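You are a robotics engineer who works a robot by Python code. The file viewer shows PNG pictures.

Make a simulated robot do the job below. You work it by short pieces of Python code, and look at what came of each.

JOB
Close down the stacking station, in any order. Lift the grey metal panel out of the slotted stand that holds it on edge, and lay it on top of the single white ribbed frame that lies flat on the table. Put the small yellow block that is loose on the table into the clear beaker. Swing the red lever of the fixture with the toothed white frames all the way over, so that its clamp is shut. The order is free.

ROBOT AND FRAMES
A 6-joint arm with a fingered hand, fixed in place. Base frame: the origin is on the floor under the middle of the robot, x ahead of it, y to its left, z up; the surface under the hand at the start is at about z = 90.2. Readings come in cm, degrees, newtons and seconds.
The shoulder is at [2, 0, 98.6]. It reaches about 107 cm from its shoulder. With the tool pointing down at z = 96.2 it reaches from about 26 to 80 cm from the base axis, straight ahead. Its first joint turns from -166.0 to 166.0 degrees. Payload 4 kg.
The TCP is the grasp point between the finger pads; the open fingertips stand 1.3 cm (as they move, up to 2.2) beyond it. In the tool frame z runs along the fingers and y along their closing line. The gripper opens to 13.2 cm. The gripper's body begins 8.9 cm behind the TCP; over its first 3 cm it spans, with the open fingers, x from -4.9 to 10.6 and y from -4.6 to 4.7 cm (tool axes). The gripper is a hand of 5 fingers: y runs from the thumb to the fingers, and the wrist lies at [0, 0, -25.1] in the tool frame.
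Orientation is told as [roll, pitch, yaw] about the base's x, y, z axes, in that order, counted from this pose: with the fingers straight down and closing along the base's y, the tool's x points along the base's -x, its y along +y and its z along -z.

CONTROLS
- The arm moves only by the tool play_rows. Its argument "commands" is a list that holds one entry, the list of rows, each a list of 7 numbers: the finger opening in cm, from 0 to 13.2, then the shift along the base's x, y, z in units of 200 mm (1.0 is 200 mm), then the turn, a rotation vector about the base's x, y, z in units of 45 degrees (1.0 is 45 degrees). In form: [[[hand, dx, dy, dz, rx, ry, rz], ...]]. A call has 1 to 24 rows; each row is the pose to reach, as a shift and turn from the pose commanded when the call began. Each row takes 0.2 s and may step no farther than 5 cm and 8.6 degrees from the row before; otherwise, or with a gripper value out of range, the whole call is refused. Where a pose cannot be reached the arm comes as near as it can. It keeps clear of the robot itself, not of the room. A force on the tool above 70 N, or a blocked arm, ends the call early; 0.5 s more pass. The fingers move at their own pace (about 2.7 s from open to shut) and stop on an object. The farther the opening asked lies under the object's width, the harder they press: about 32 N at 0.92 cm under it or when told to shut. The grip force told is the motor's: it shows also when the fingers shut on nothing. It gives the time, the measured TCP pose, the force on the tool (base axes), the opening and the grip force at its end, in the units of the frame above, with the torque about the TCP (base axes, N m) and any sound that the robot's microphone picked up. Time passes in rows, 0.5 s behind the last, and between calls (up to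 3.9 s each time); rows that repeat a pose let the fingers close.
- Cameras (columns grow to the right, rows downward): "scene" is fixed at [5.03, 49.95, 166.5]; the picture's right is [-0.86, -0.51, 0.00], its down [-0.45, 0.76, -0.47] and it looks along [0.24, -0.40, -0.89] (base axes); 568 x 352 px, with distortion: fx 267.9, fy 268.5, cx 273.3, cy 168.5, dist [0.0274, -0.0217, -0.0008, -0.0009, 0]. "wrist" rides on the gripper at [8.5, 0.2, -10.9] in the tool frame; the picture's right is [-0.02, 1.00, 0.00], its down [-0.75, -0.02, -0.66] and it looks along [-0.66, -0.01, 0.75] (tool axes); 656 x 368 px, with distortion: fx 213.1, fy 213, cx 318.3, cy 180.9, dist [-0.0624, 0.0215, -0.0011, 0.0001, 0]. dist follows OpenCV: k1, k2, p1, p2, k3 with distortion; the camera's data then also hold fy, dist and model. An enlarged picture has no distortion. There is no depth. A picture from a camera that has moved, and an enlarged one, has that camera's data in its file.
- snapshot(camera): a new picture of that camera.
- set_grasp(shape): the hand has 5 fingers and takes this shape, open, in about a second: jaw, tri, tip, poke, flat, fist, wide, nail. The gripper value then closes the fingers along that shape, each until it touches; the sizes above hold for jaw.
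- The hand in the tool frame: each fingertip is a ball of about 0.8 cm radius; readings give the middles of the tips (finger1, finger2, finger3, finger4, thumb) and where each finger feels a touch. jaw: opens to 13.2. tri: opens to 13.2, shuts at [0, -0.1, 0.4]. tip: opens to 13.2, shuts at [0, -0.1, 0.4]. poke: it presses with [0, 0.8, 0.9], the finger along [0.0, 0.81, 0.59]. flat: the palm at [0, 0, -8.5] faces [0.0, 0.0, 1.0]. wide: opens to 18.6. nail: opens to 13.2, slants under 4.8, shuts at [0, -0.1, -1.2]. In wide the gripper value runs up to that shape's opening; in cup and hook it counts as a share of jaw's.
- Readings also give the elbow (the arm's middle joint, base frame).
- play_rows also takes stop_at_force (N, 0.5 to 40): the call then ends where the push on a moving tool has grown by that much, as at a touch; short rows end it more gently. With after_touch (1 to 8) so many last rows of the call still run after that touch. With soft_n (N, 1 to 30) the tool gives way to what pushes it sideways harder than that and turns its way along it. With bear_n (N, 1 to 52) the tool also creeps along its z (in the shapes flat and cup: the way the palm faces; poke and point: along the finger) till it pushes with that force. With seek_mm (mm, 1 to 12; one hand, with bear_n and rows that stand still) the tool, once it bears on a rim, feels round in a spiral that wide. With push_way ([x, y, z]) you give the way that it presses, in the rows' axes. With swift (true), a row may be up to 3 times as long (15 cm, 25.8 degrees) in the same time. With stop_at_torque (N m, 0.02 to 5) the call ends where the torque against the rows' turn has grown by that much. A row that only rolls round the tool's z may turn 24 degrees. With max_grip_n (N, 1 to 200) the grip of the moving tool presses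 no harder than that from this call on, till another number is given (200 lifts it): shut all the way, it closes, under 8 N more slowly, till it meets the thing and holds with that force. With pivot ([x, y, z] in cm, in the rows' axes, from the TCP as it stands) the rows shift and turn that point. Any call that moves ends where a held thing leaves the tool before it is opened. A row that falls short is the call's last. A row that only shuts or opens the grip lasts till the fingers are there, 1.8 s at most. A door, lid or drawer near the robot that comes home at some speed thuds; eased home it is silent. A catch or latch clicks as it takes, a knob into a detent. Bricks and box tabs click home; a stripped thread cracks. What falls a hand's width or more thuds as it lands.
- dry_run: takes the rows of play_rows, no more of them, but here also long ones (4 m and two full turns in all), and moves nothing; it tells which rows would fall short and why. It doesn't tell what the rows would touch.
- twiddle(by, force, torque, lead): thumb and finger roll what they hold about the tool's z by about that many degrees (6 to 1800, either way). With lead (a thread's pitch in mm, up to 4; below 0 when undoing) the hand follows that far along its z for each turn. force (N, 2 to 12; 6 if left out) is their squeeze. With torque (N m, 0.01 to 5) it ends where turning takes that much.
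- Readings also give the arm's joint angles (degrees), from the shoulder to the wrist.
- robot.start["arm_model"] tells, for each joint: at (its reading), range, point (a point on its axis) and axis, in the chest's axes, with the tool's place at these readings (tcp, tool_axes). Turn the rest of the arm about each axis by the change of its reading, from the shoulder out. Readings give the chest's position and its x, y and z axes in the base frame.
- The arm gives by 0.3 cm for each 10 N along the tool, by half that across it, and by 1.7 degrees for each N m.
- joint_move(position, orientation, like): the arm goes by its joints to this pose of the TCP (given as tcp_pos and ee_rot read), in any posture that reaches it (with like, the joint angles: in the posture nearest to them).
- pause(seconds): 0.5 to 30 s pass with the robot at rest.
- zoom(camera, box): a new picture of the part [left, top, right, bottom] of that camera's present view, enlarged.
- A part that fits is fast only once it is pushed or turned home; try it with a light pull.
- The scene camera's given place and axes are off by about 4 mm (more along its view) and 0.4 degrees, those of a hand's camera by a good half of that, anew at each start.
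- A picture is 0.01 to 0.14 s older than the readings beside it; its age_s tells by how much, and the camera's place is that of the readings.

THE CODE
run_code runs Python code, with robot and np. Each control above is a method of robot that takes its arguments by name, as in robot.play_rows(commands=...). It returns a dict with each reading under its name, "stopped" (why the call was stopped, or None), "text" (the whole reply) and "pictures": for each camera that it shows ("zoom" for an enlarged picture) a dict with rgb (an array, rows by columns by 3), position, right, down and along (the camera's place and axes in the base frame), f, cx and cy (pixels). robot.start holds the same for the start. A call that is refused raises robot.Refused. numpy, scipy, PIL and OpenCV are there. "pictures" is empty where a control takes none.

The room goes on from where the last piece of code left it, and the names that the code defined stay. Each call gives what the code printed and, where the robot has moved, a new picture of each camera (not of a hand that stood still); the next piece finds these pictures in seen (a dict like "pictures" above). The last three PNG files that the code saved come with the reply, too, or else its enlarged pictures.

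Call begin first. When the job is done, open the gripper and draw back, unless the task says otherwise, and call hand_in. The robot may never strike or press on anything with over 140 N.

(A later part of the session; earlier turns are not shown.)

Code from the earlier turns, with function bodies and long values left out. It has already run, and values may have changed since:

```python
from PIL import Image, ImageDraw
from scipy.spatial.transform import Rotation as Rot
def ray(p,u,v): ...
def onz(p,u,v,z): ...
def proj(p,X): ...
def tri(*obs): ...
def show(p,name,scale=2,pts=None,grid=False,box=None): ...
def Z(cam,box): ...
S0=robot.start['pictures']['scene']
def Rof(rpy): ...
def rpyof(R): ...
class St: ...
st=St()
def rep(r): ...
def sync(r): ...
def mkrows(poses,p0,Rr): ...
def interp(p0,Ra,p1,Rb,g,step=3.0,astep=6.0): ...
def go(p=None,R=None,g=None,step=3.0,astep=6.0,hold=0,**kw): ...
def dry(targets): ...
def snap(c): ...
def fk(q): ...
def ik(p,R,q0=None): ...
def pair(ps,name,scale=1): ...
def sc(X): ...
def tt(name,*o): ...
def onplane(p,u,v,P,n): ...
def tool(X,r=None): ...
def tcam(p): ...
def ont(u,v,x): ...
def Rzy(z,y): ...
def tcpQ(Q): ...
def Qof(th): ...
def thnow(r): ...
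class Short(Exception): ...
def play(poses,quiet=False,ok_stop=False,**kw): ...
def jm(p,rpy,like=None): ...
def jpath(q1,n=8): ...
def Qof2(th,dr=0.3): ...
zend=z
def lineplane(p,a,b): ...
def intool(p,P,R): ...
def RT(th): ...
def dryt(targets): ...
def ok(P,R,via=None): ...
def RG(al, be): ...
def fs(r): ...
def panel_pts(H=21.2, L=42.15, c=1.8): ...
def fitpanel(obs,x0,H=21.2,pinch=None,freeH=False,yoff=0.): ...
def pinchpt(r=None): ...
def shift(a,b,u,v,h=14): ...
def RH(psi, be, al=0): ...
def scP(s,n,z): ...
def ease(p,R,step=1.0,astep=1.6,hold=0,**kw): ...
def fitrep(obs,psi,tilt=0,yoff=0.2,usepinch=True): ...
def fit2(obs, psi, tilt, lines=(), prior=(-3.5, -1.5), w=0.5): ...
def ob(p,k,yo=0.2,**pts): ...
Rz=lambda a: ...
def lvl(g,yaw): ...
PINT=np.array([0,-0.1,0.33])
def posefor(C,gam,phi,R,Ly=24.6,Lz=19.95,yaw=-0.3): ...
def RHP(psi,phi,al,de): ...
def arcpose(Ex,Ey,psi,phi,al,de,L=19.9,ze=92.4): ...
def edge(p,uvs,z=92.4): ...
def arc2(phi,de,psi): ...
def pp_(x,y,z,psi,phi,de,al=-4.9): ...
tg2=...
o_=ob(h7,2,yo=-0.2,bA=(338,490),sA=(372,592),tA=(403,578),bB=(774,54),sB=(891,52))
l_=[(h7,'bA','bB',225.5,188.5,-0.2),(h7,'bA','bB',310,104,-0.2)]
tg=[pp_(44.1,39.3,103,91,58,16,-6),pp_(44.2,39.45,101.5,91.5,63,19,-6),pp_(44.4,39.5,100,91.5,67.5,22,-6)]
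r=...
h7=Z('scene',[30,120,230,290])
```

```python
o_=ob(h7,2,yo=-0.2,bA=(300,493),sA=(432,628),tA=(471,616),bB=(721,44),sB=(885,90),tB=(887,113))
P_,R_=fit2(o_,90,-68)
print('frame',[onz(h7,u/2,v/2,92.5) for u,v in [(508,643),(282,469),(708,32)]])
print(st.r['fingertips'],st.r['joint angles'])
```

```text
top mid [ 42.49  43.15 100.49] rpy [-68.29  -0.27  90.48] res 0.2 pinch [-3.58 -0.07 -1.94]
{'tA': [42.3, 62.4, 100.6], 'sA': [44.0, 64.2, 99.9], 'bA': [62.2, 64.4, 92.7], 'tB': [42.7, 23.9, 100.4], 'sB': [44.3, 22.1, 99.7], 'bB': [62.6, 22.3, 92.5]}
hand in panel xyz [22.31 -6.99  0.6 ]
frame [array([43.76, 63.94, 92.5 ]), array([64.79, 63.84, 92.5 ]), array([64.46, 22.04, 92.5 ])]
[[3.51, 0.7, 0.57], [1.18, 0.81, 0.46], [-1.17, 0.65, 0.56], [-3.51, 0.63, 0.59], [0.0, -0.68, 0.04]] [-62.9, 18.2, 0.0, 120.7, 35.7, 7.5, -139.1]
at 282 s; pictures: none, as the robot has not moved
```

```python
tg=[pp_(44.8,39.35,98,91,73.5,26,-6.5),pp_(45.0,39.2,96.2,90.7,79,30,-6.5)]
print(dryt(tg))
for P,R in tg:
    r=go(P,R,step=0.35,astep=1.2,hold=2,quiet=True);print(P,r['tcp_pos'],r['mean force'],r['ft_torque'],r['width'])
    if np.linalg.norm(np.array(r['mean force'])-[-8,-2,6])>16: break
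print(r['touch'])
h7=Z('scene',[30,120,230,290]);Wu=snap('wrist')
show(h7,'a.png',2)
```

```text
every row is in reach
[44.49 39.31 98.15] [44.34, 39.34, 97.98] [-7.31, -0.51, 5.49] [0.04, -0.34, 0.04] 0.21
[44.69 39.16 96.34] [44.66, 39.23, 96.03] [-5.45, -0.67, 3.61] [-0.03, -0.43, -0.05] 0.22
[[3.5, 0.28, 0.27], [1.2, 0.29, 0.19], [-1.17, 0.32, 0.3], [-3.46, 0.26, 0.22], [-0.04, -0.08, 0.36]]
at 285 s; pictures: scene, wrist, a.png
```

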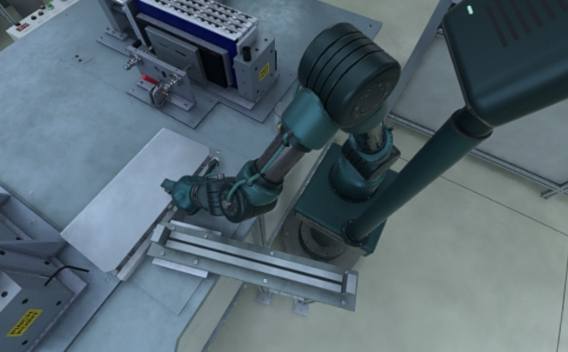

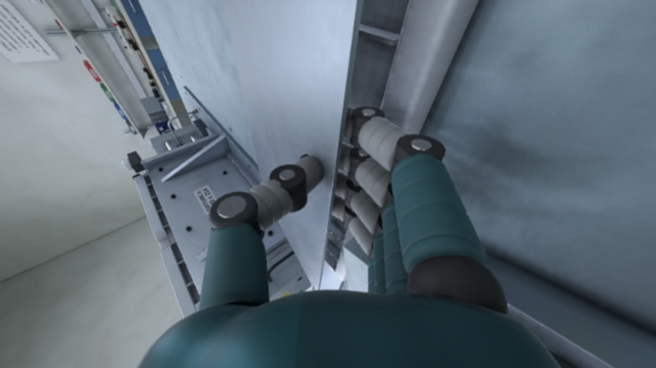

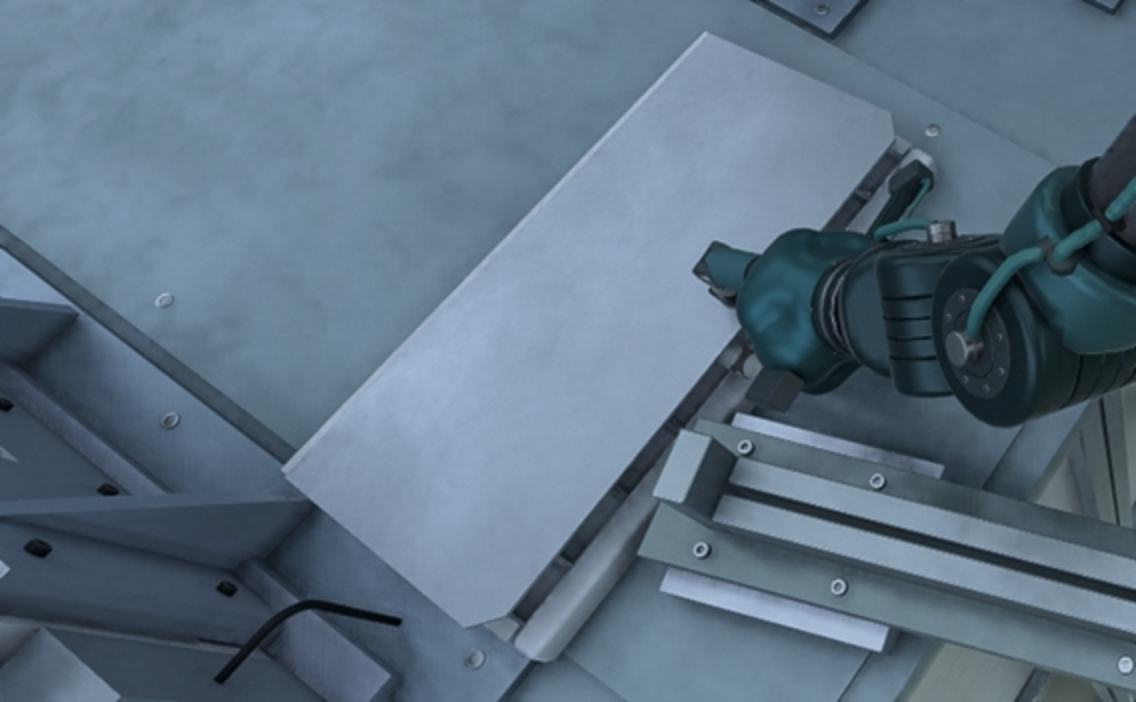

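```python
o_=ob(h7,2,yo=-0.2,bA=(286,475),sA=(464,628),tA=(507,617),bB=(706,32),sB=(891,112),tB=(895,136))
P_,R_=fit2(o_,90,-79)
Rc=st.R.copy()
FT=st.p+Rc@np.array([0,0.72,0.52]);print('fingertip mid',FT)
def tipose(F,R,w): return (np.array(F)-R@np.array([0,w/2+0.8,0.5]),R,w)
ps=[tipose(FT,Rc,w) for w in (0.9,0.9,1.5,1.5,2.1,2.1,2.7,2.7,3.3,3.3,3.3,3.3)]
r=play(ps)
print(r['fingertips'])
h7=Z('scene',[30,120,230,290]);Wu=snap('wrist')
show(h7,'a.png',2)
```

```text
top mid [43.13 42.91 96.18] rpy [-80.18  -0.04  90.46] res 0.22 pinch [-3.65 -0.03 -1.83]
{'tA': [43.0, 62.2, 96.2], 'sA': [44.7, 64.0, 95.9], 'bA': [64.0, 64.2, 92.5], 'tB': [43.3, 23.6, 96.2], 'sB': [45.1, 21.8, 95.9], 'bB': [64.4, 22.0, 92.5]}
hand in panel xyz [30.45 -6.64 -0.03]
fingertip mid [44.61 39.17 95.46]
t 288.3 pos [46.0, 39.42, 97.23] rot [-49.0, -1.3, 97.2] F [-1.2, -1.2, -4.9] T [-0.01, 0.02, 0.0] w 3.17 gf 0.2 stop None
   J [-62.2, 22.5, 0.0, 121.9, 37.7, 1.1, -137.3] {'mean force': [-0.71, -0.15, -4.32], 'touch': [[3.44, 1.87, 0.2], [1.15, 1.96, 0.23], [-1.14, 1.86, 0.11], [-3.37, 1.88, 0.17], None], "joints allow a turn about the tool's z of": [310.0, -30.0]}
[[3.51, 2.45, 0.62], [1.23, 2.47, 0.55], [-1.16, 2.5, 0.63], [-3.57, 2.5, 0.65], [0.0, -2.62, 0.32]]
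at 288 s; pictures: scene, wrist, a.png
```

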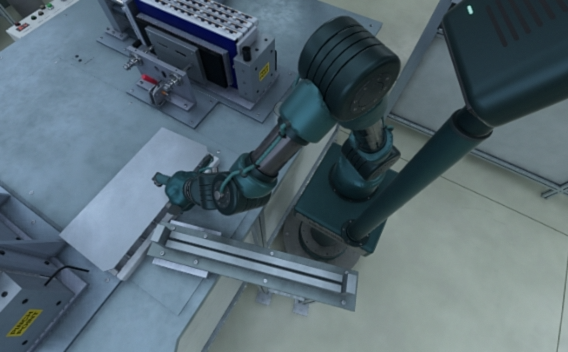

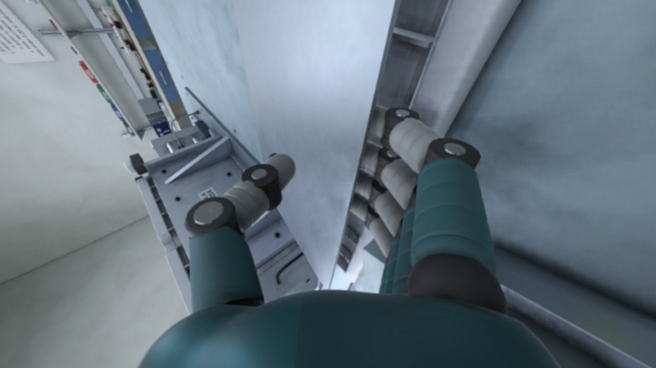

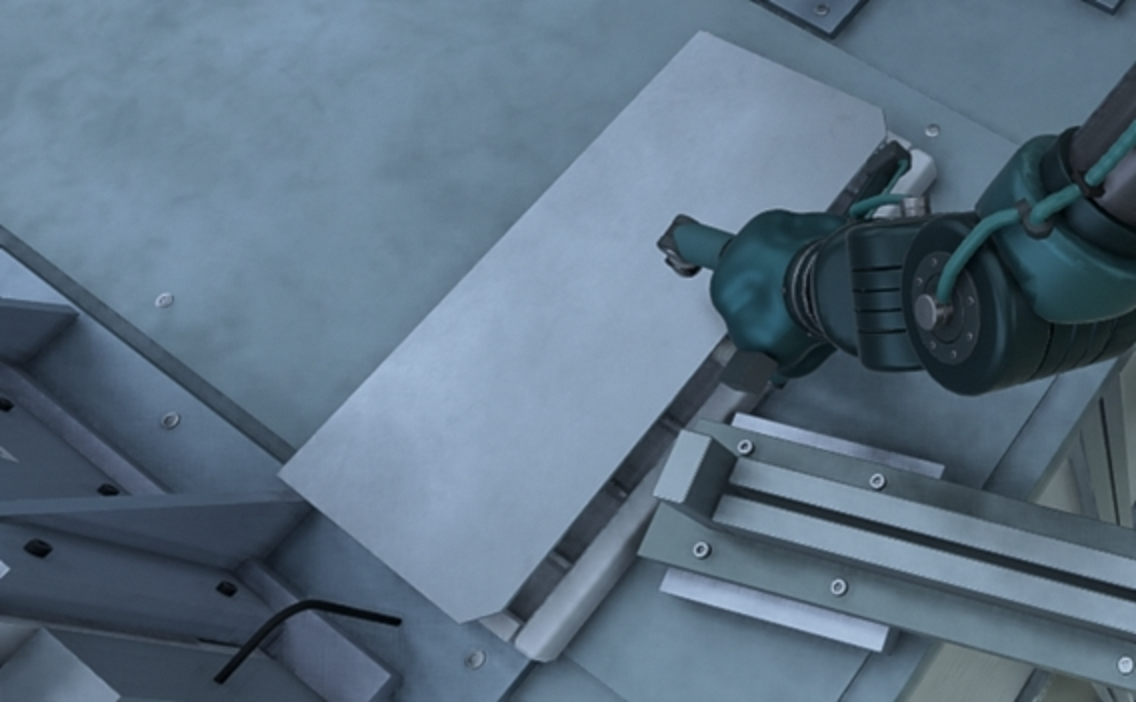

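```python
from scipy.spatial.transform import Slerp
sl_=Slerp([0,1],Rot.from_matrix([Rc,RT(22)]))
F1=np.array([43.6,39.2,93.85])
n=14;ps=[]
for i in range(1,n+1):
    t=i/n; w=3.3+0.5*int(i/2)
    ps.append(tipose(FT+(F1-FT)*t,sl_(t).as_matrix(),w))
ps+=[ps[-1]]*3
print(dryt([(p,R) for p,R,w in ps[:n]]))
r=play(ps)
print(r['fingertips']);print(np.array(r['tcp_pos'])+np.array(r['fingertips'])@Rof(r['ee_rot']).T)
h7=Z('scene',[30,120,230,290]);Wu=snap('wrist')
show(h7,'a.png',2)
```

```text
every row is in reach
t 292.2 pos [47.46, 39.32, 95.59] rot [-22.1, 0.4, 90.0] F [0.9, 0.1, -0.5] T [0.01, -0.03, -0.01] w 6.74 gf 0.0 stop None
   J [-50.8, 25.7, 0.0, 103.0, 21.1, 35.2, -144.0] {'mean force': [-0.5, -0.4, -0.02], "joints allow a turn about the tool's z of": [310.0, -20.0]}
[[3.5, 4.21, 0.54], [1.2, 4.33, 0.5], [-1.17, 4.27, 0.47], [-3.55, 4.24, 0.53], [0.03, -4.45, 0.24]]
[[43.76 35.81 93.53]
 [43.64 38.11 93.51]
 [43.68 40.48 93.54]
 [43.73 42.86 93.48]
 [51.67 39.3  97.04]]
at 292 s; pictures: scene, wrist, a.png
```

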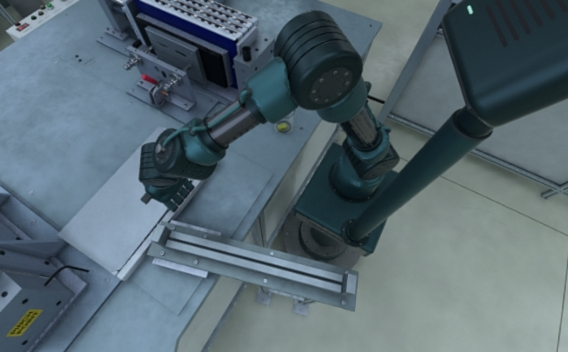

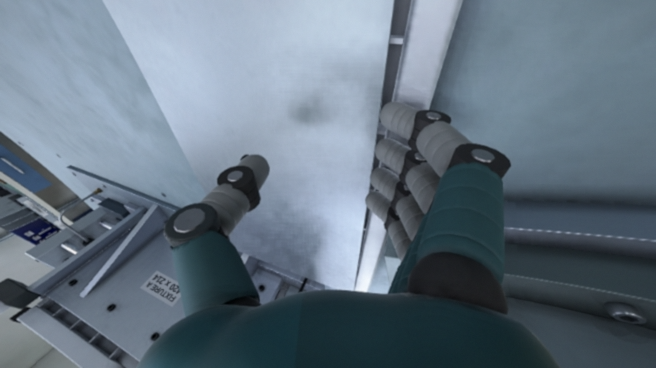

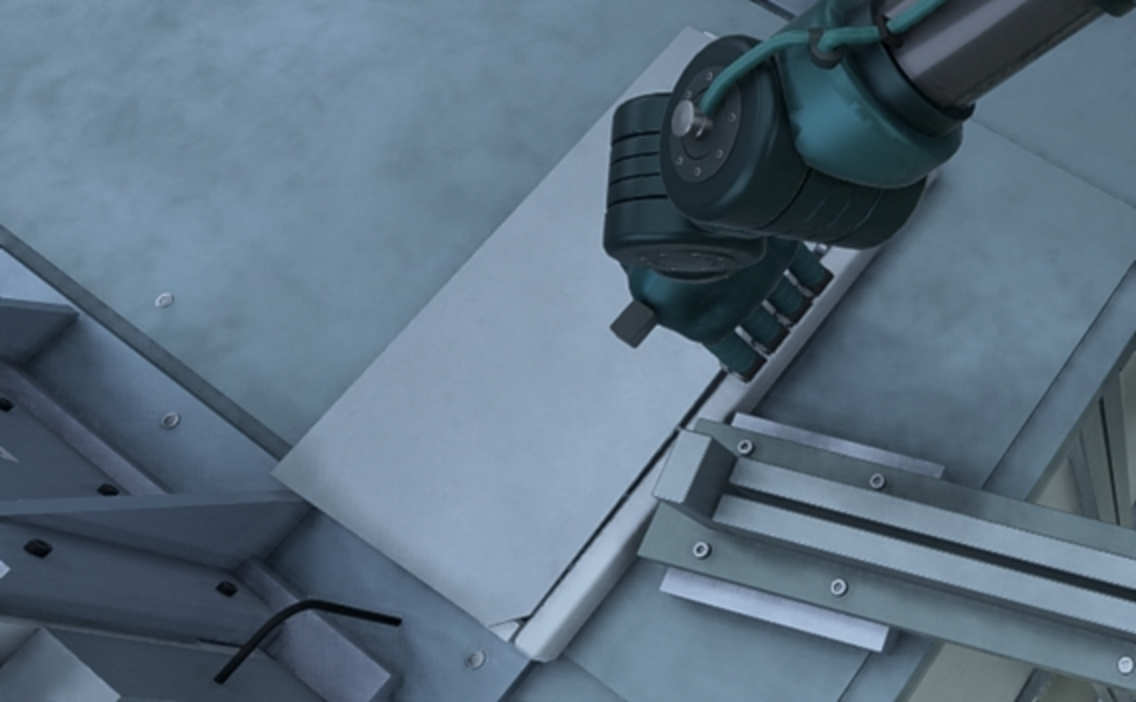

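```python
r=go(st.p+[-0.4,0,3],step=0.7,quiet=True,stop_at_force=6)
r=go([47,33,107],RT(20),g=13.2,step=2,quiet=True)
r=go([44,22,112],RH(60,-15),step=2,astep=4,hold=2)
f1=Z('scene',[45,115,235,290]);Wf=snap('wrist')
show(f1,'a.png',2);show(Wf,'b.png',2)
```

```text
t 297.6 pos [44.18, 22.15, 111.64] rot [-14.7, 0.0, 60.2] F [0.0, 0.1, 1.1] T [-0.02, 0.03, -0.01] w 13.08 gf 0.0 stop None
   J [-40.4, 7.9, 0.0, 100.7, 31.8, 62.7, -139.2] {'mean force': [-0.21, -0.2, 0.57], "joints allow a turn about the tool's z of": [310.0, -30.0]}
at 298 s; pictures: scene, wrist, a.png, b.png
```

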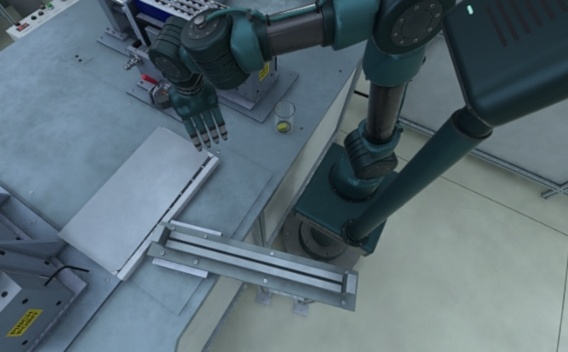

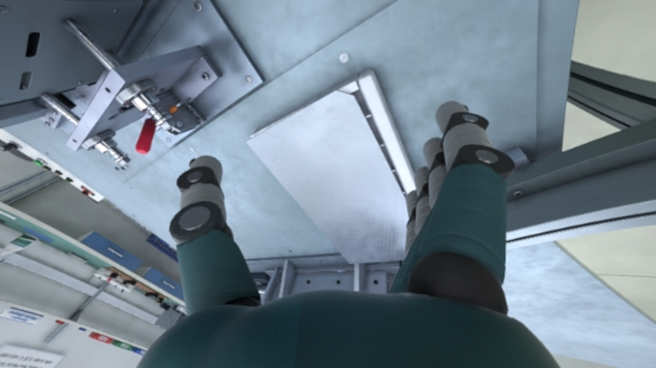

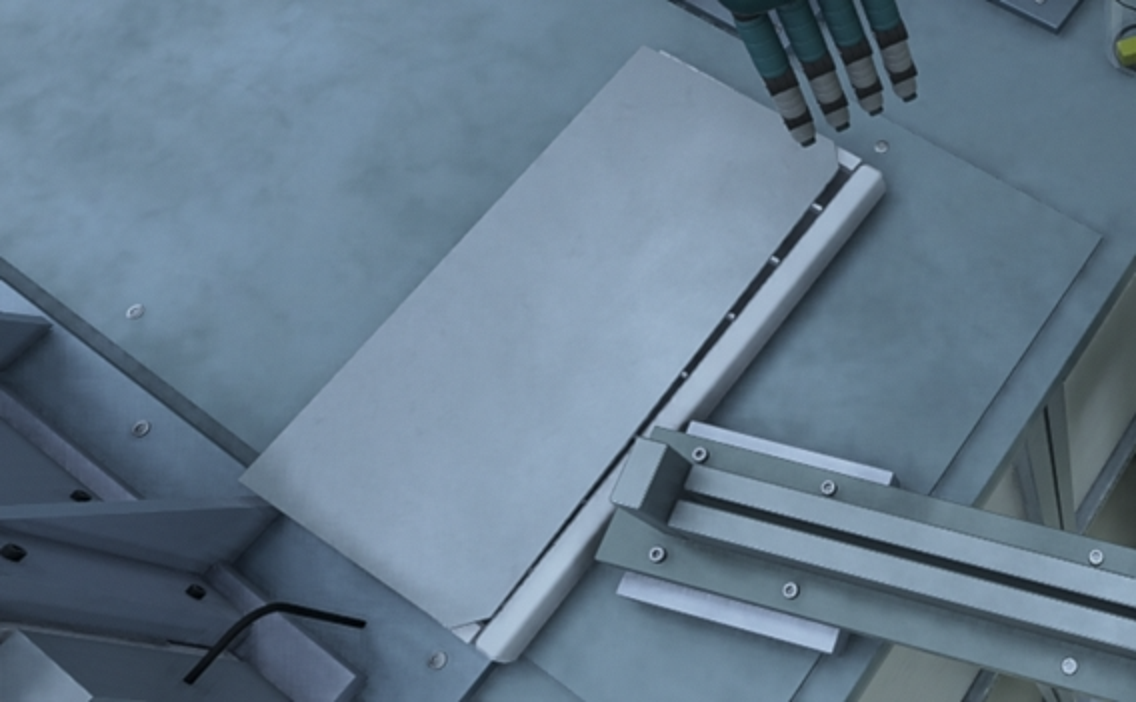

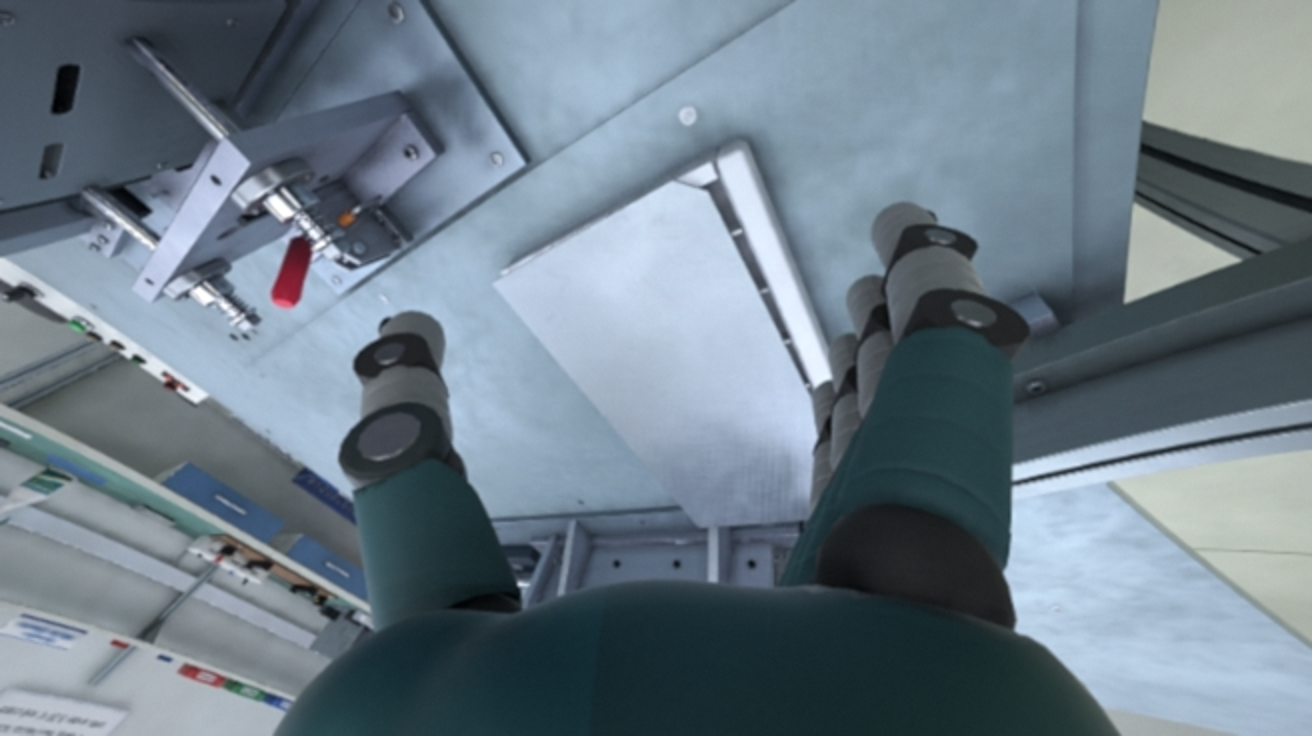

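```python
pc=np.array([onz(f1,u/2,v/2,92.9) for u,v in [(239,480),(642,46),(836,143),(839,168),(492,618),(449,628)]]);print(pc)
print('frame near',[onz(f1,u/2,v/2,92.5) for u,v in [(862,159),(470,643)]])
print('bB tri',tri((f1,321,23),(Wf,247,142)),'tB',tri((f1,419.5,84),(Wf,353,94.5)))
f2=Z('scene',[50,222,100,262]);show(f2,'a.png',1.6)
f3=Z('wrist',[300,215,420,290]);show(f3,'b.png',1.5)
```

```text
[[64.83 64.34 92.9 ]
 [66.03 22.72 92.9 ]
 [46.27 22.02 92.9 ]
 [44.66 23.74 92.9 ]
 [43.48 61.96 92.9 ]
 [45.4  63.8  92.9 ]]
frame near [array([43.81, 22.  , 92.5 ]), array([43.79, 63.84, 92.5 ])]
bB tri (array([66.33, 22.59, 92.55]), array([0.02, 0.02])) tB (array([45.19, 23.44, 92.01]), array([0.05, 0.05]))
at 298 s; pictures: a.png, b.png
```

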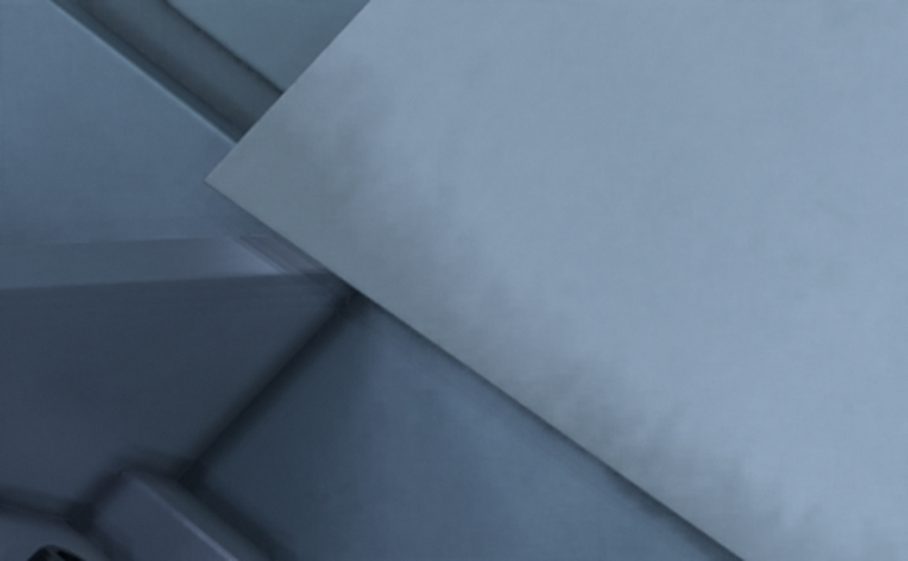

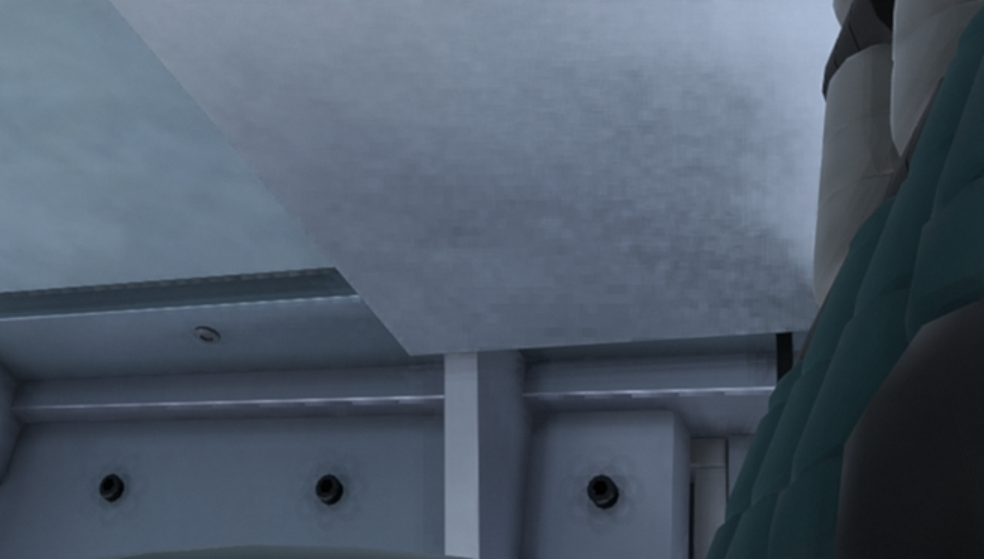

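```python
Rv=RH(89.8,-5)
def fpose(x,y,z): return np.array([x,y,z])-Rv@np.array([0,0.95,0.52])
tg=[([55,32,104],RH(80,-10)),(fpose(68.2,37.5,98),Rv),(fpose(68.2,37.5,92.95),Rv),(fpose(65.6,37.5,92.95),Rv)]
print(dryt(tg))
r=go(*tg[0],g=0.4,step=2,astep=4,hold=8,quiet=True)
r=go(*tg[1],step=1.5,astep=3,hold=2,quiet=True)
r=go(*tg[2],step=0.8,hold=2,stop_at_force=5)
print(np.array(r['tcp_pos'])+np.array(r['fingertips'])@Rof(r['ee_rot']).T)
wz=Z('wrist',[220,20,440,200]);show(wz,'b.png',1.5)
```

```text
every row is in reach
t 307.2 pos [69.3, 37.76, 93.09] rot [-5.0, 0.2, 89.8] F [0.3, 0.3, -0.9] T [-0.03, 0.01, 0.0] w 0.45 gf 0.2 stop None
   J [-31.3, 54.9, 0.0, 46.6, 10.0, 74.0, -158.2] {'mean force': [0.15, 0.06, 0.23], "joints allow a turn about the tool's z of": [330.0, -10.0]}
[[68.43 34.33 92.47]
 [68.36 36.48 92.48]
 [68.37 38.95 92.51]
 [68.3  41.31 92.51]
 [70.58 37.77 92.89]]
at 307 s; pictures: scene, wrist, b.png
```

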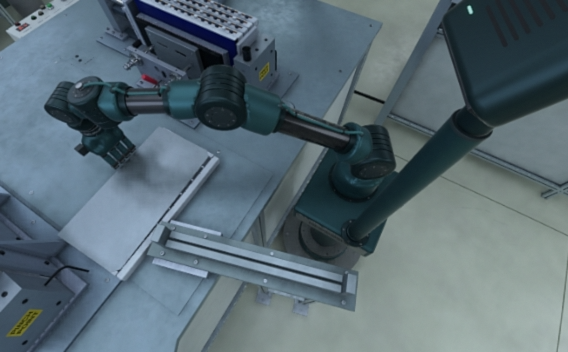

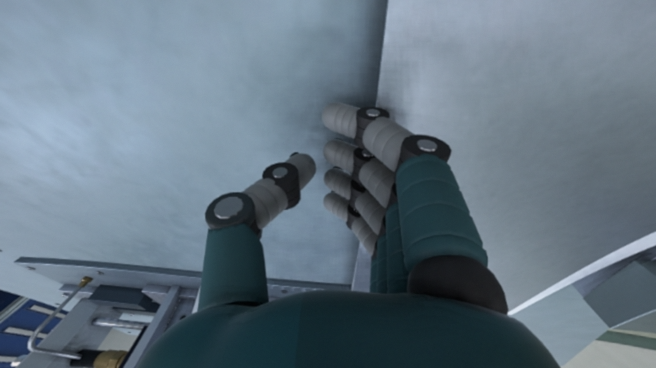

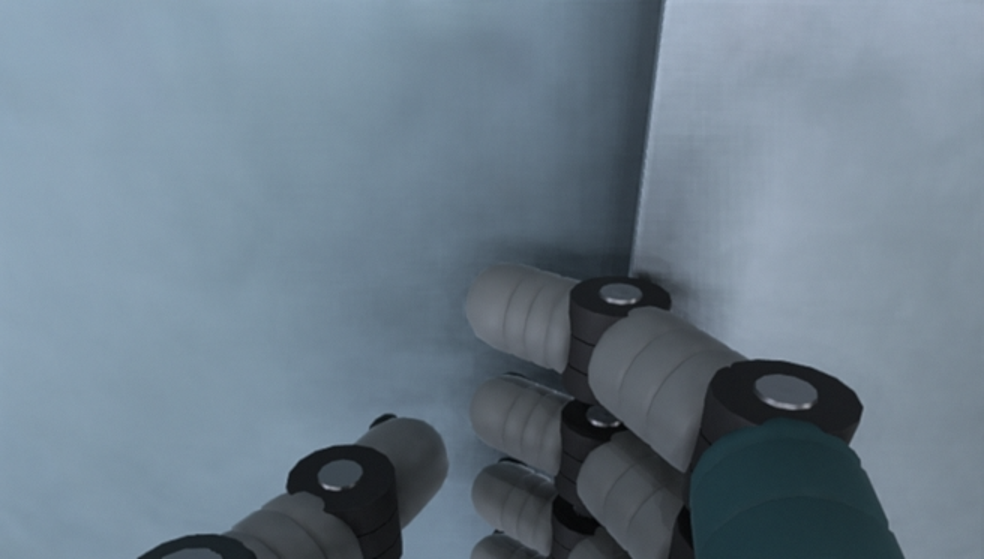

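```python
P0=st.p.copy()
r=go(P0+[-1.8,0,0.25],step=0.2,hold=2,stop_at_force=14,ok_stop=True)
f4=Z('scene',[45,115,235,290]);show(f4,'a.png',2)
```

```text
t 310.2 pos [67.63, 37.49, 93.76] rot [-4.9, 0.3, 89.8] F [2.9, -0.5, 3.6] T [-0.1, 0.02, 0.06] w 0.39 gf 0.1 stop None
   J [-31.8, 51.7, 0.0, 52.5, 9.1, 71.5, -156.8] {'mean force': [2.32, 0.0, 3.39], 'touch': [[3.51, 1.64, 1.02], [1.29, 1.59, 1.0], None, None, None], "joints allow a turn about the tool's z of": [330.0, -10.0]}
at 310 s; pictures: scene, wrist, a.png
```

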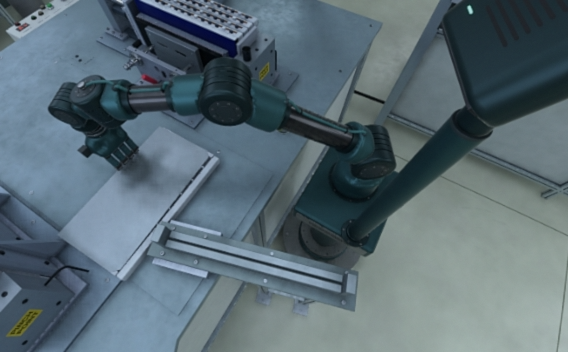

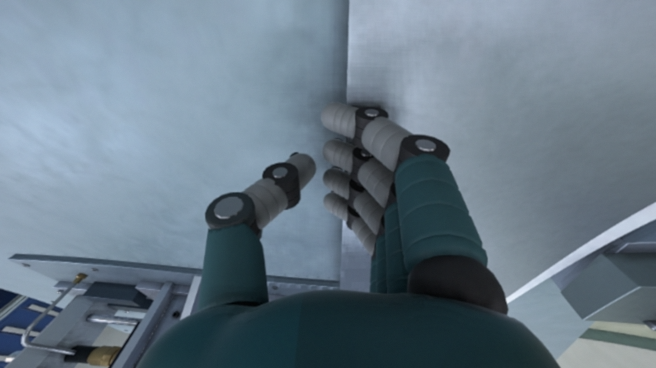

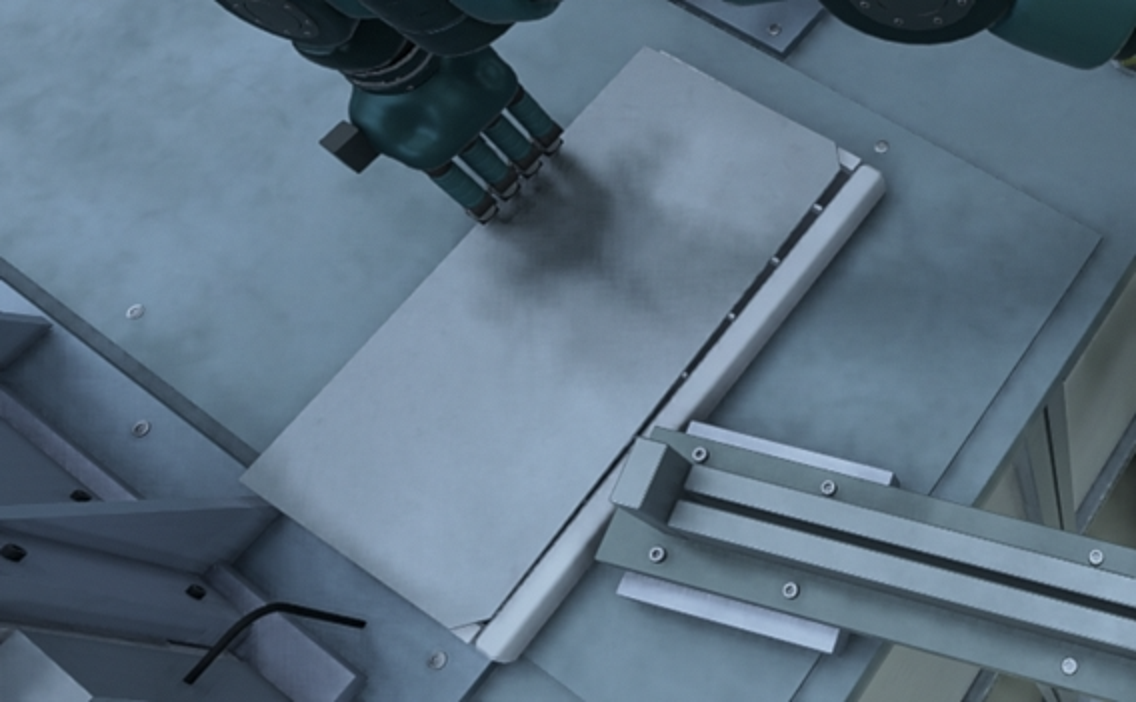

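```python
r=go(P0+[-2.8,0,0.25],step=0.15,hold=2,stop_at_force=16,ok_stop=True)
r=go(st.p+[1.3,0,0.3],step=0.4,hold=1,quiet=True)
f4=Z('scene',[45,115,235,290]);show(f4,'a.png',2)
```

```text
t 312.1 pos [66.57, 37.62, 93.79] rot [-5.0, 0.3, 90.0] F [4.5, 0.0, 6.2] T [-0.1, 0.03, 0.12] w 0.43 gf 0.0 stop None
   J [-32.1, 50.1, 0.0, 55.8, 8.4, 69.7, -155.8] {'mean force': [3.88, 0.11, 7.3], 'touch': [[3.57, 1.63, 1.01], [1.15, 1.61, 0.94], [-1.1, 1.56, 0.99], None, None], "joints allow a turn about the tool's z of": [320.0, -10.0]}
at 314 s; pictures: scene, wrist, a.png
```

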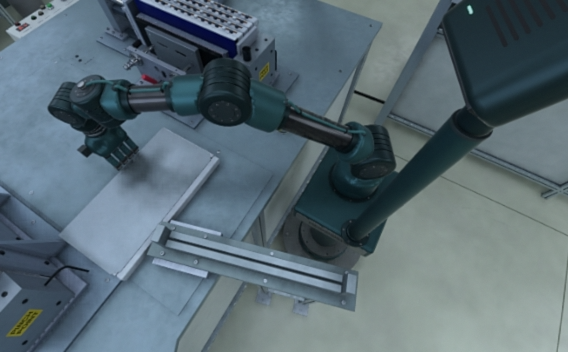

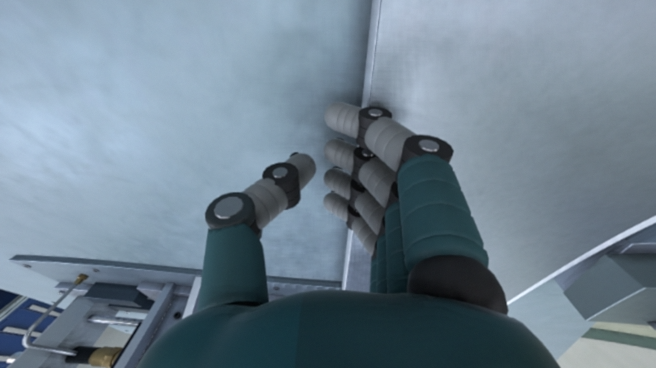

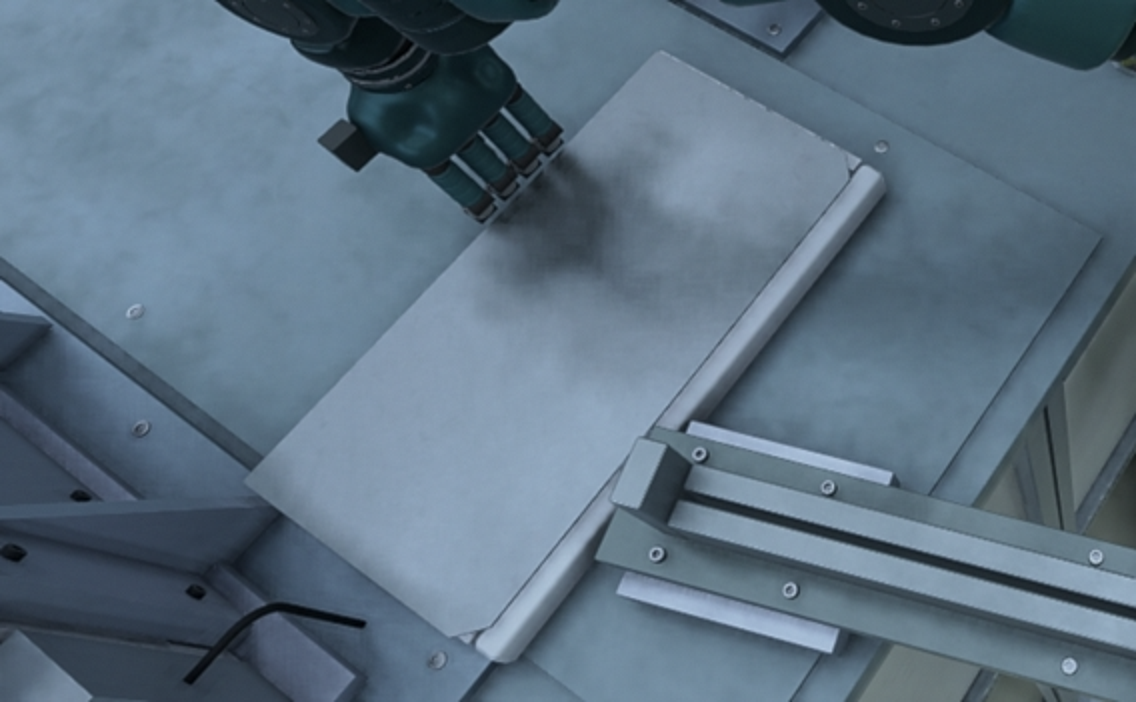

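```python
r=go(st.p+[0,0,5],step=1.2,quiet=True)
r=go([55,30,106],RH(75,-10),g=13.2,step=2,astep=4,quiet=True)
r=go([45,20,111],RH(40,-5),step=2,astep=4,hold=2,quiet=True)
q,e=ik([38,12,124],[0,-8,0],[-20,0,0,90,10,80,-80]);jpath(q,4)
jm([38,12,124],[0,-8,0],q)
r=robot.pause(seconds=3);rep(r)
fa=Z('scene',[45,115,235,290]);fb=Z('scene',[135,65,195,110]);fc=Z('scene',[255,92,315,142]);fd=Z('scene',[0,0,75,45])
im=Image.new('RGB',(1136,702))
for p,xy in ((fa,(0,0)),(fb,(568,0)),(fc,(0,351)),(fd,(568,351))): im.paste(Image.fromarray(p['rgb']),xy)
im.save('a.png')
pair([zend,fb],'b.png')
Sf=snap('scene')
im=Image.new('RGB',(1136,352));im.paste(Image.fromarray(S0['rgb']),(0,0));im.paste(Image.fromarray(Sf['rgb']),(568,0));im.save('c.png')
print(np.array([onz(f4,u/2,v/2,92.9) for u,v in [(243,483),(660,51),(849,175),(495,623)]]))
```

```text
[ 45.11  19.91 110.68] [-4.88 -0.06 39.84]
[ 43.4   17.11 115.5 ] [-5.09 -3.02 26.73]
[ 41.    14.45 119.96] [-3.43 -5.91 13.45]
[ 38.  12. 124.] [ 0. -8. -0.]
t 321.3 pos [37.93, 11.99, 124.08] rot [0.0, -8.2, 0.2] F [-0.5, -0.9, -0.4] T [0.05, -0.01, 0.02] w 13.17 gf 0.0 stop None
   J [-27.6, -5.2, 0.0, 94.0, 31.7, 82.9, -94.2] {}
t 324.3 pos [37.94, 11.99, 124.05] rot [-0.1, -7.9, 0.1] F [-0.4, 0.2, 0.6] T [0.0, -0.04, -0.03] w 13.17 gf 0.0 stop None
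   J [-27.8, -5.0, 0.0, 93.9, 32.5, 83.0, -94.9] {'mean force': [0.09, -0.06, -0.15]}
[[64.43 64.34 92.9 ]
 [64.39 22.34 92.9 ]
 [43.6  23.85 92.9 ]
 [43.09 62.08 92.9 ]]
at 324 s; pictures: scene, wrist, a.png, b.png, c.png
```

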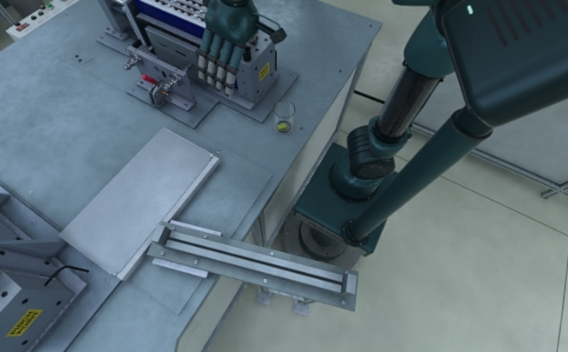

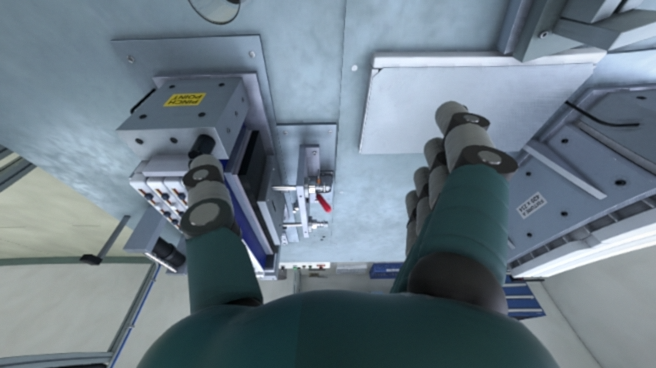

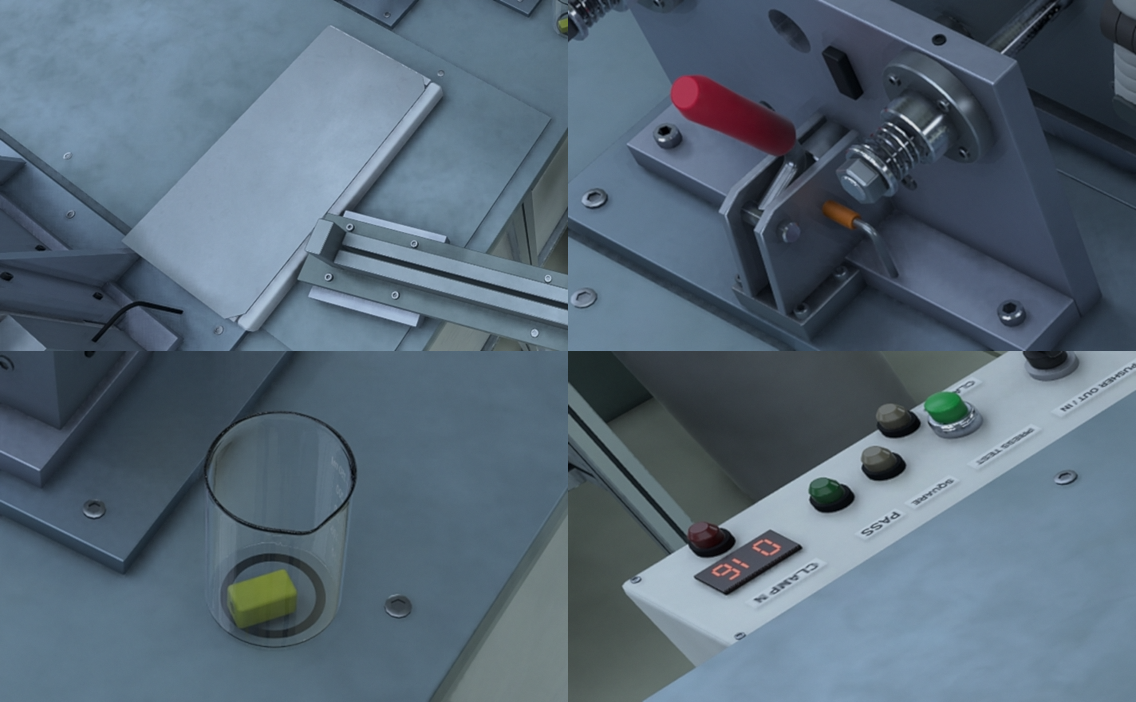

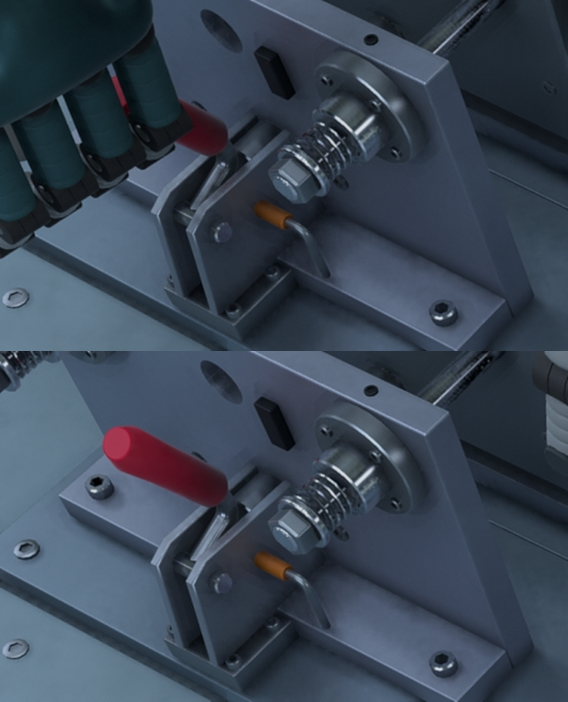

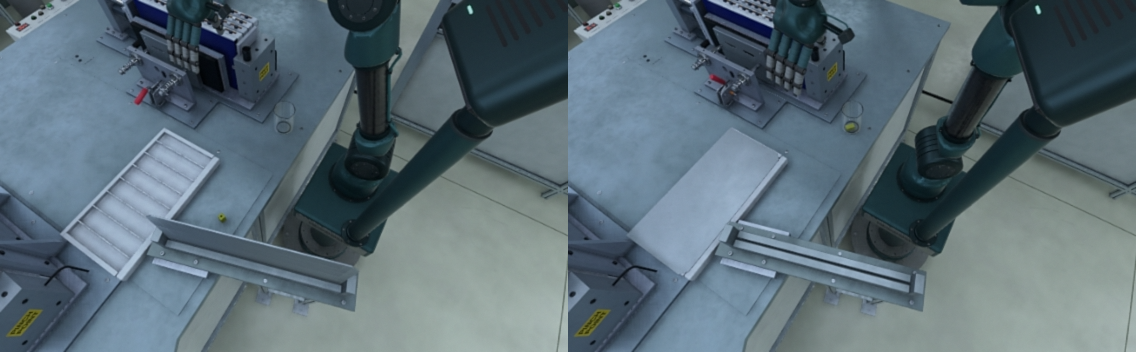

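Request:
hand_in()

```text
Handed in.
```

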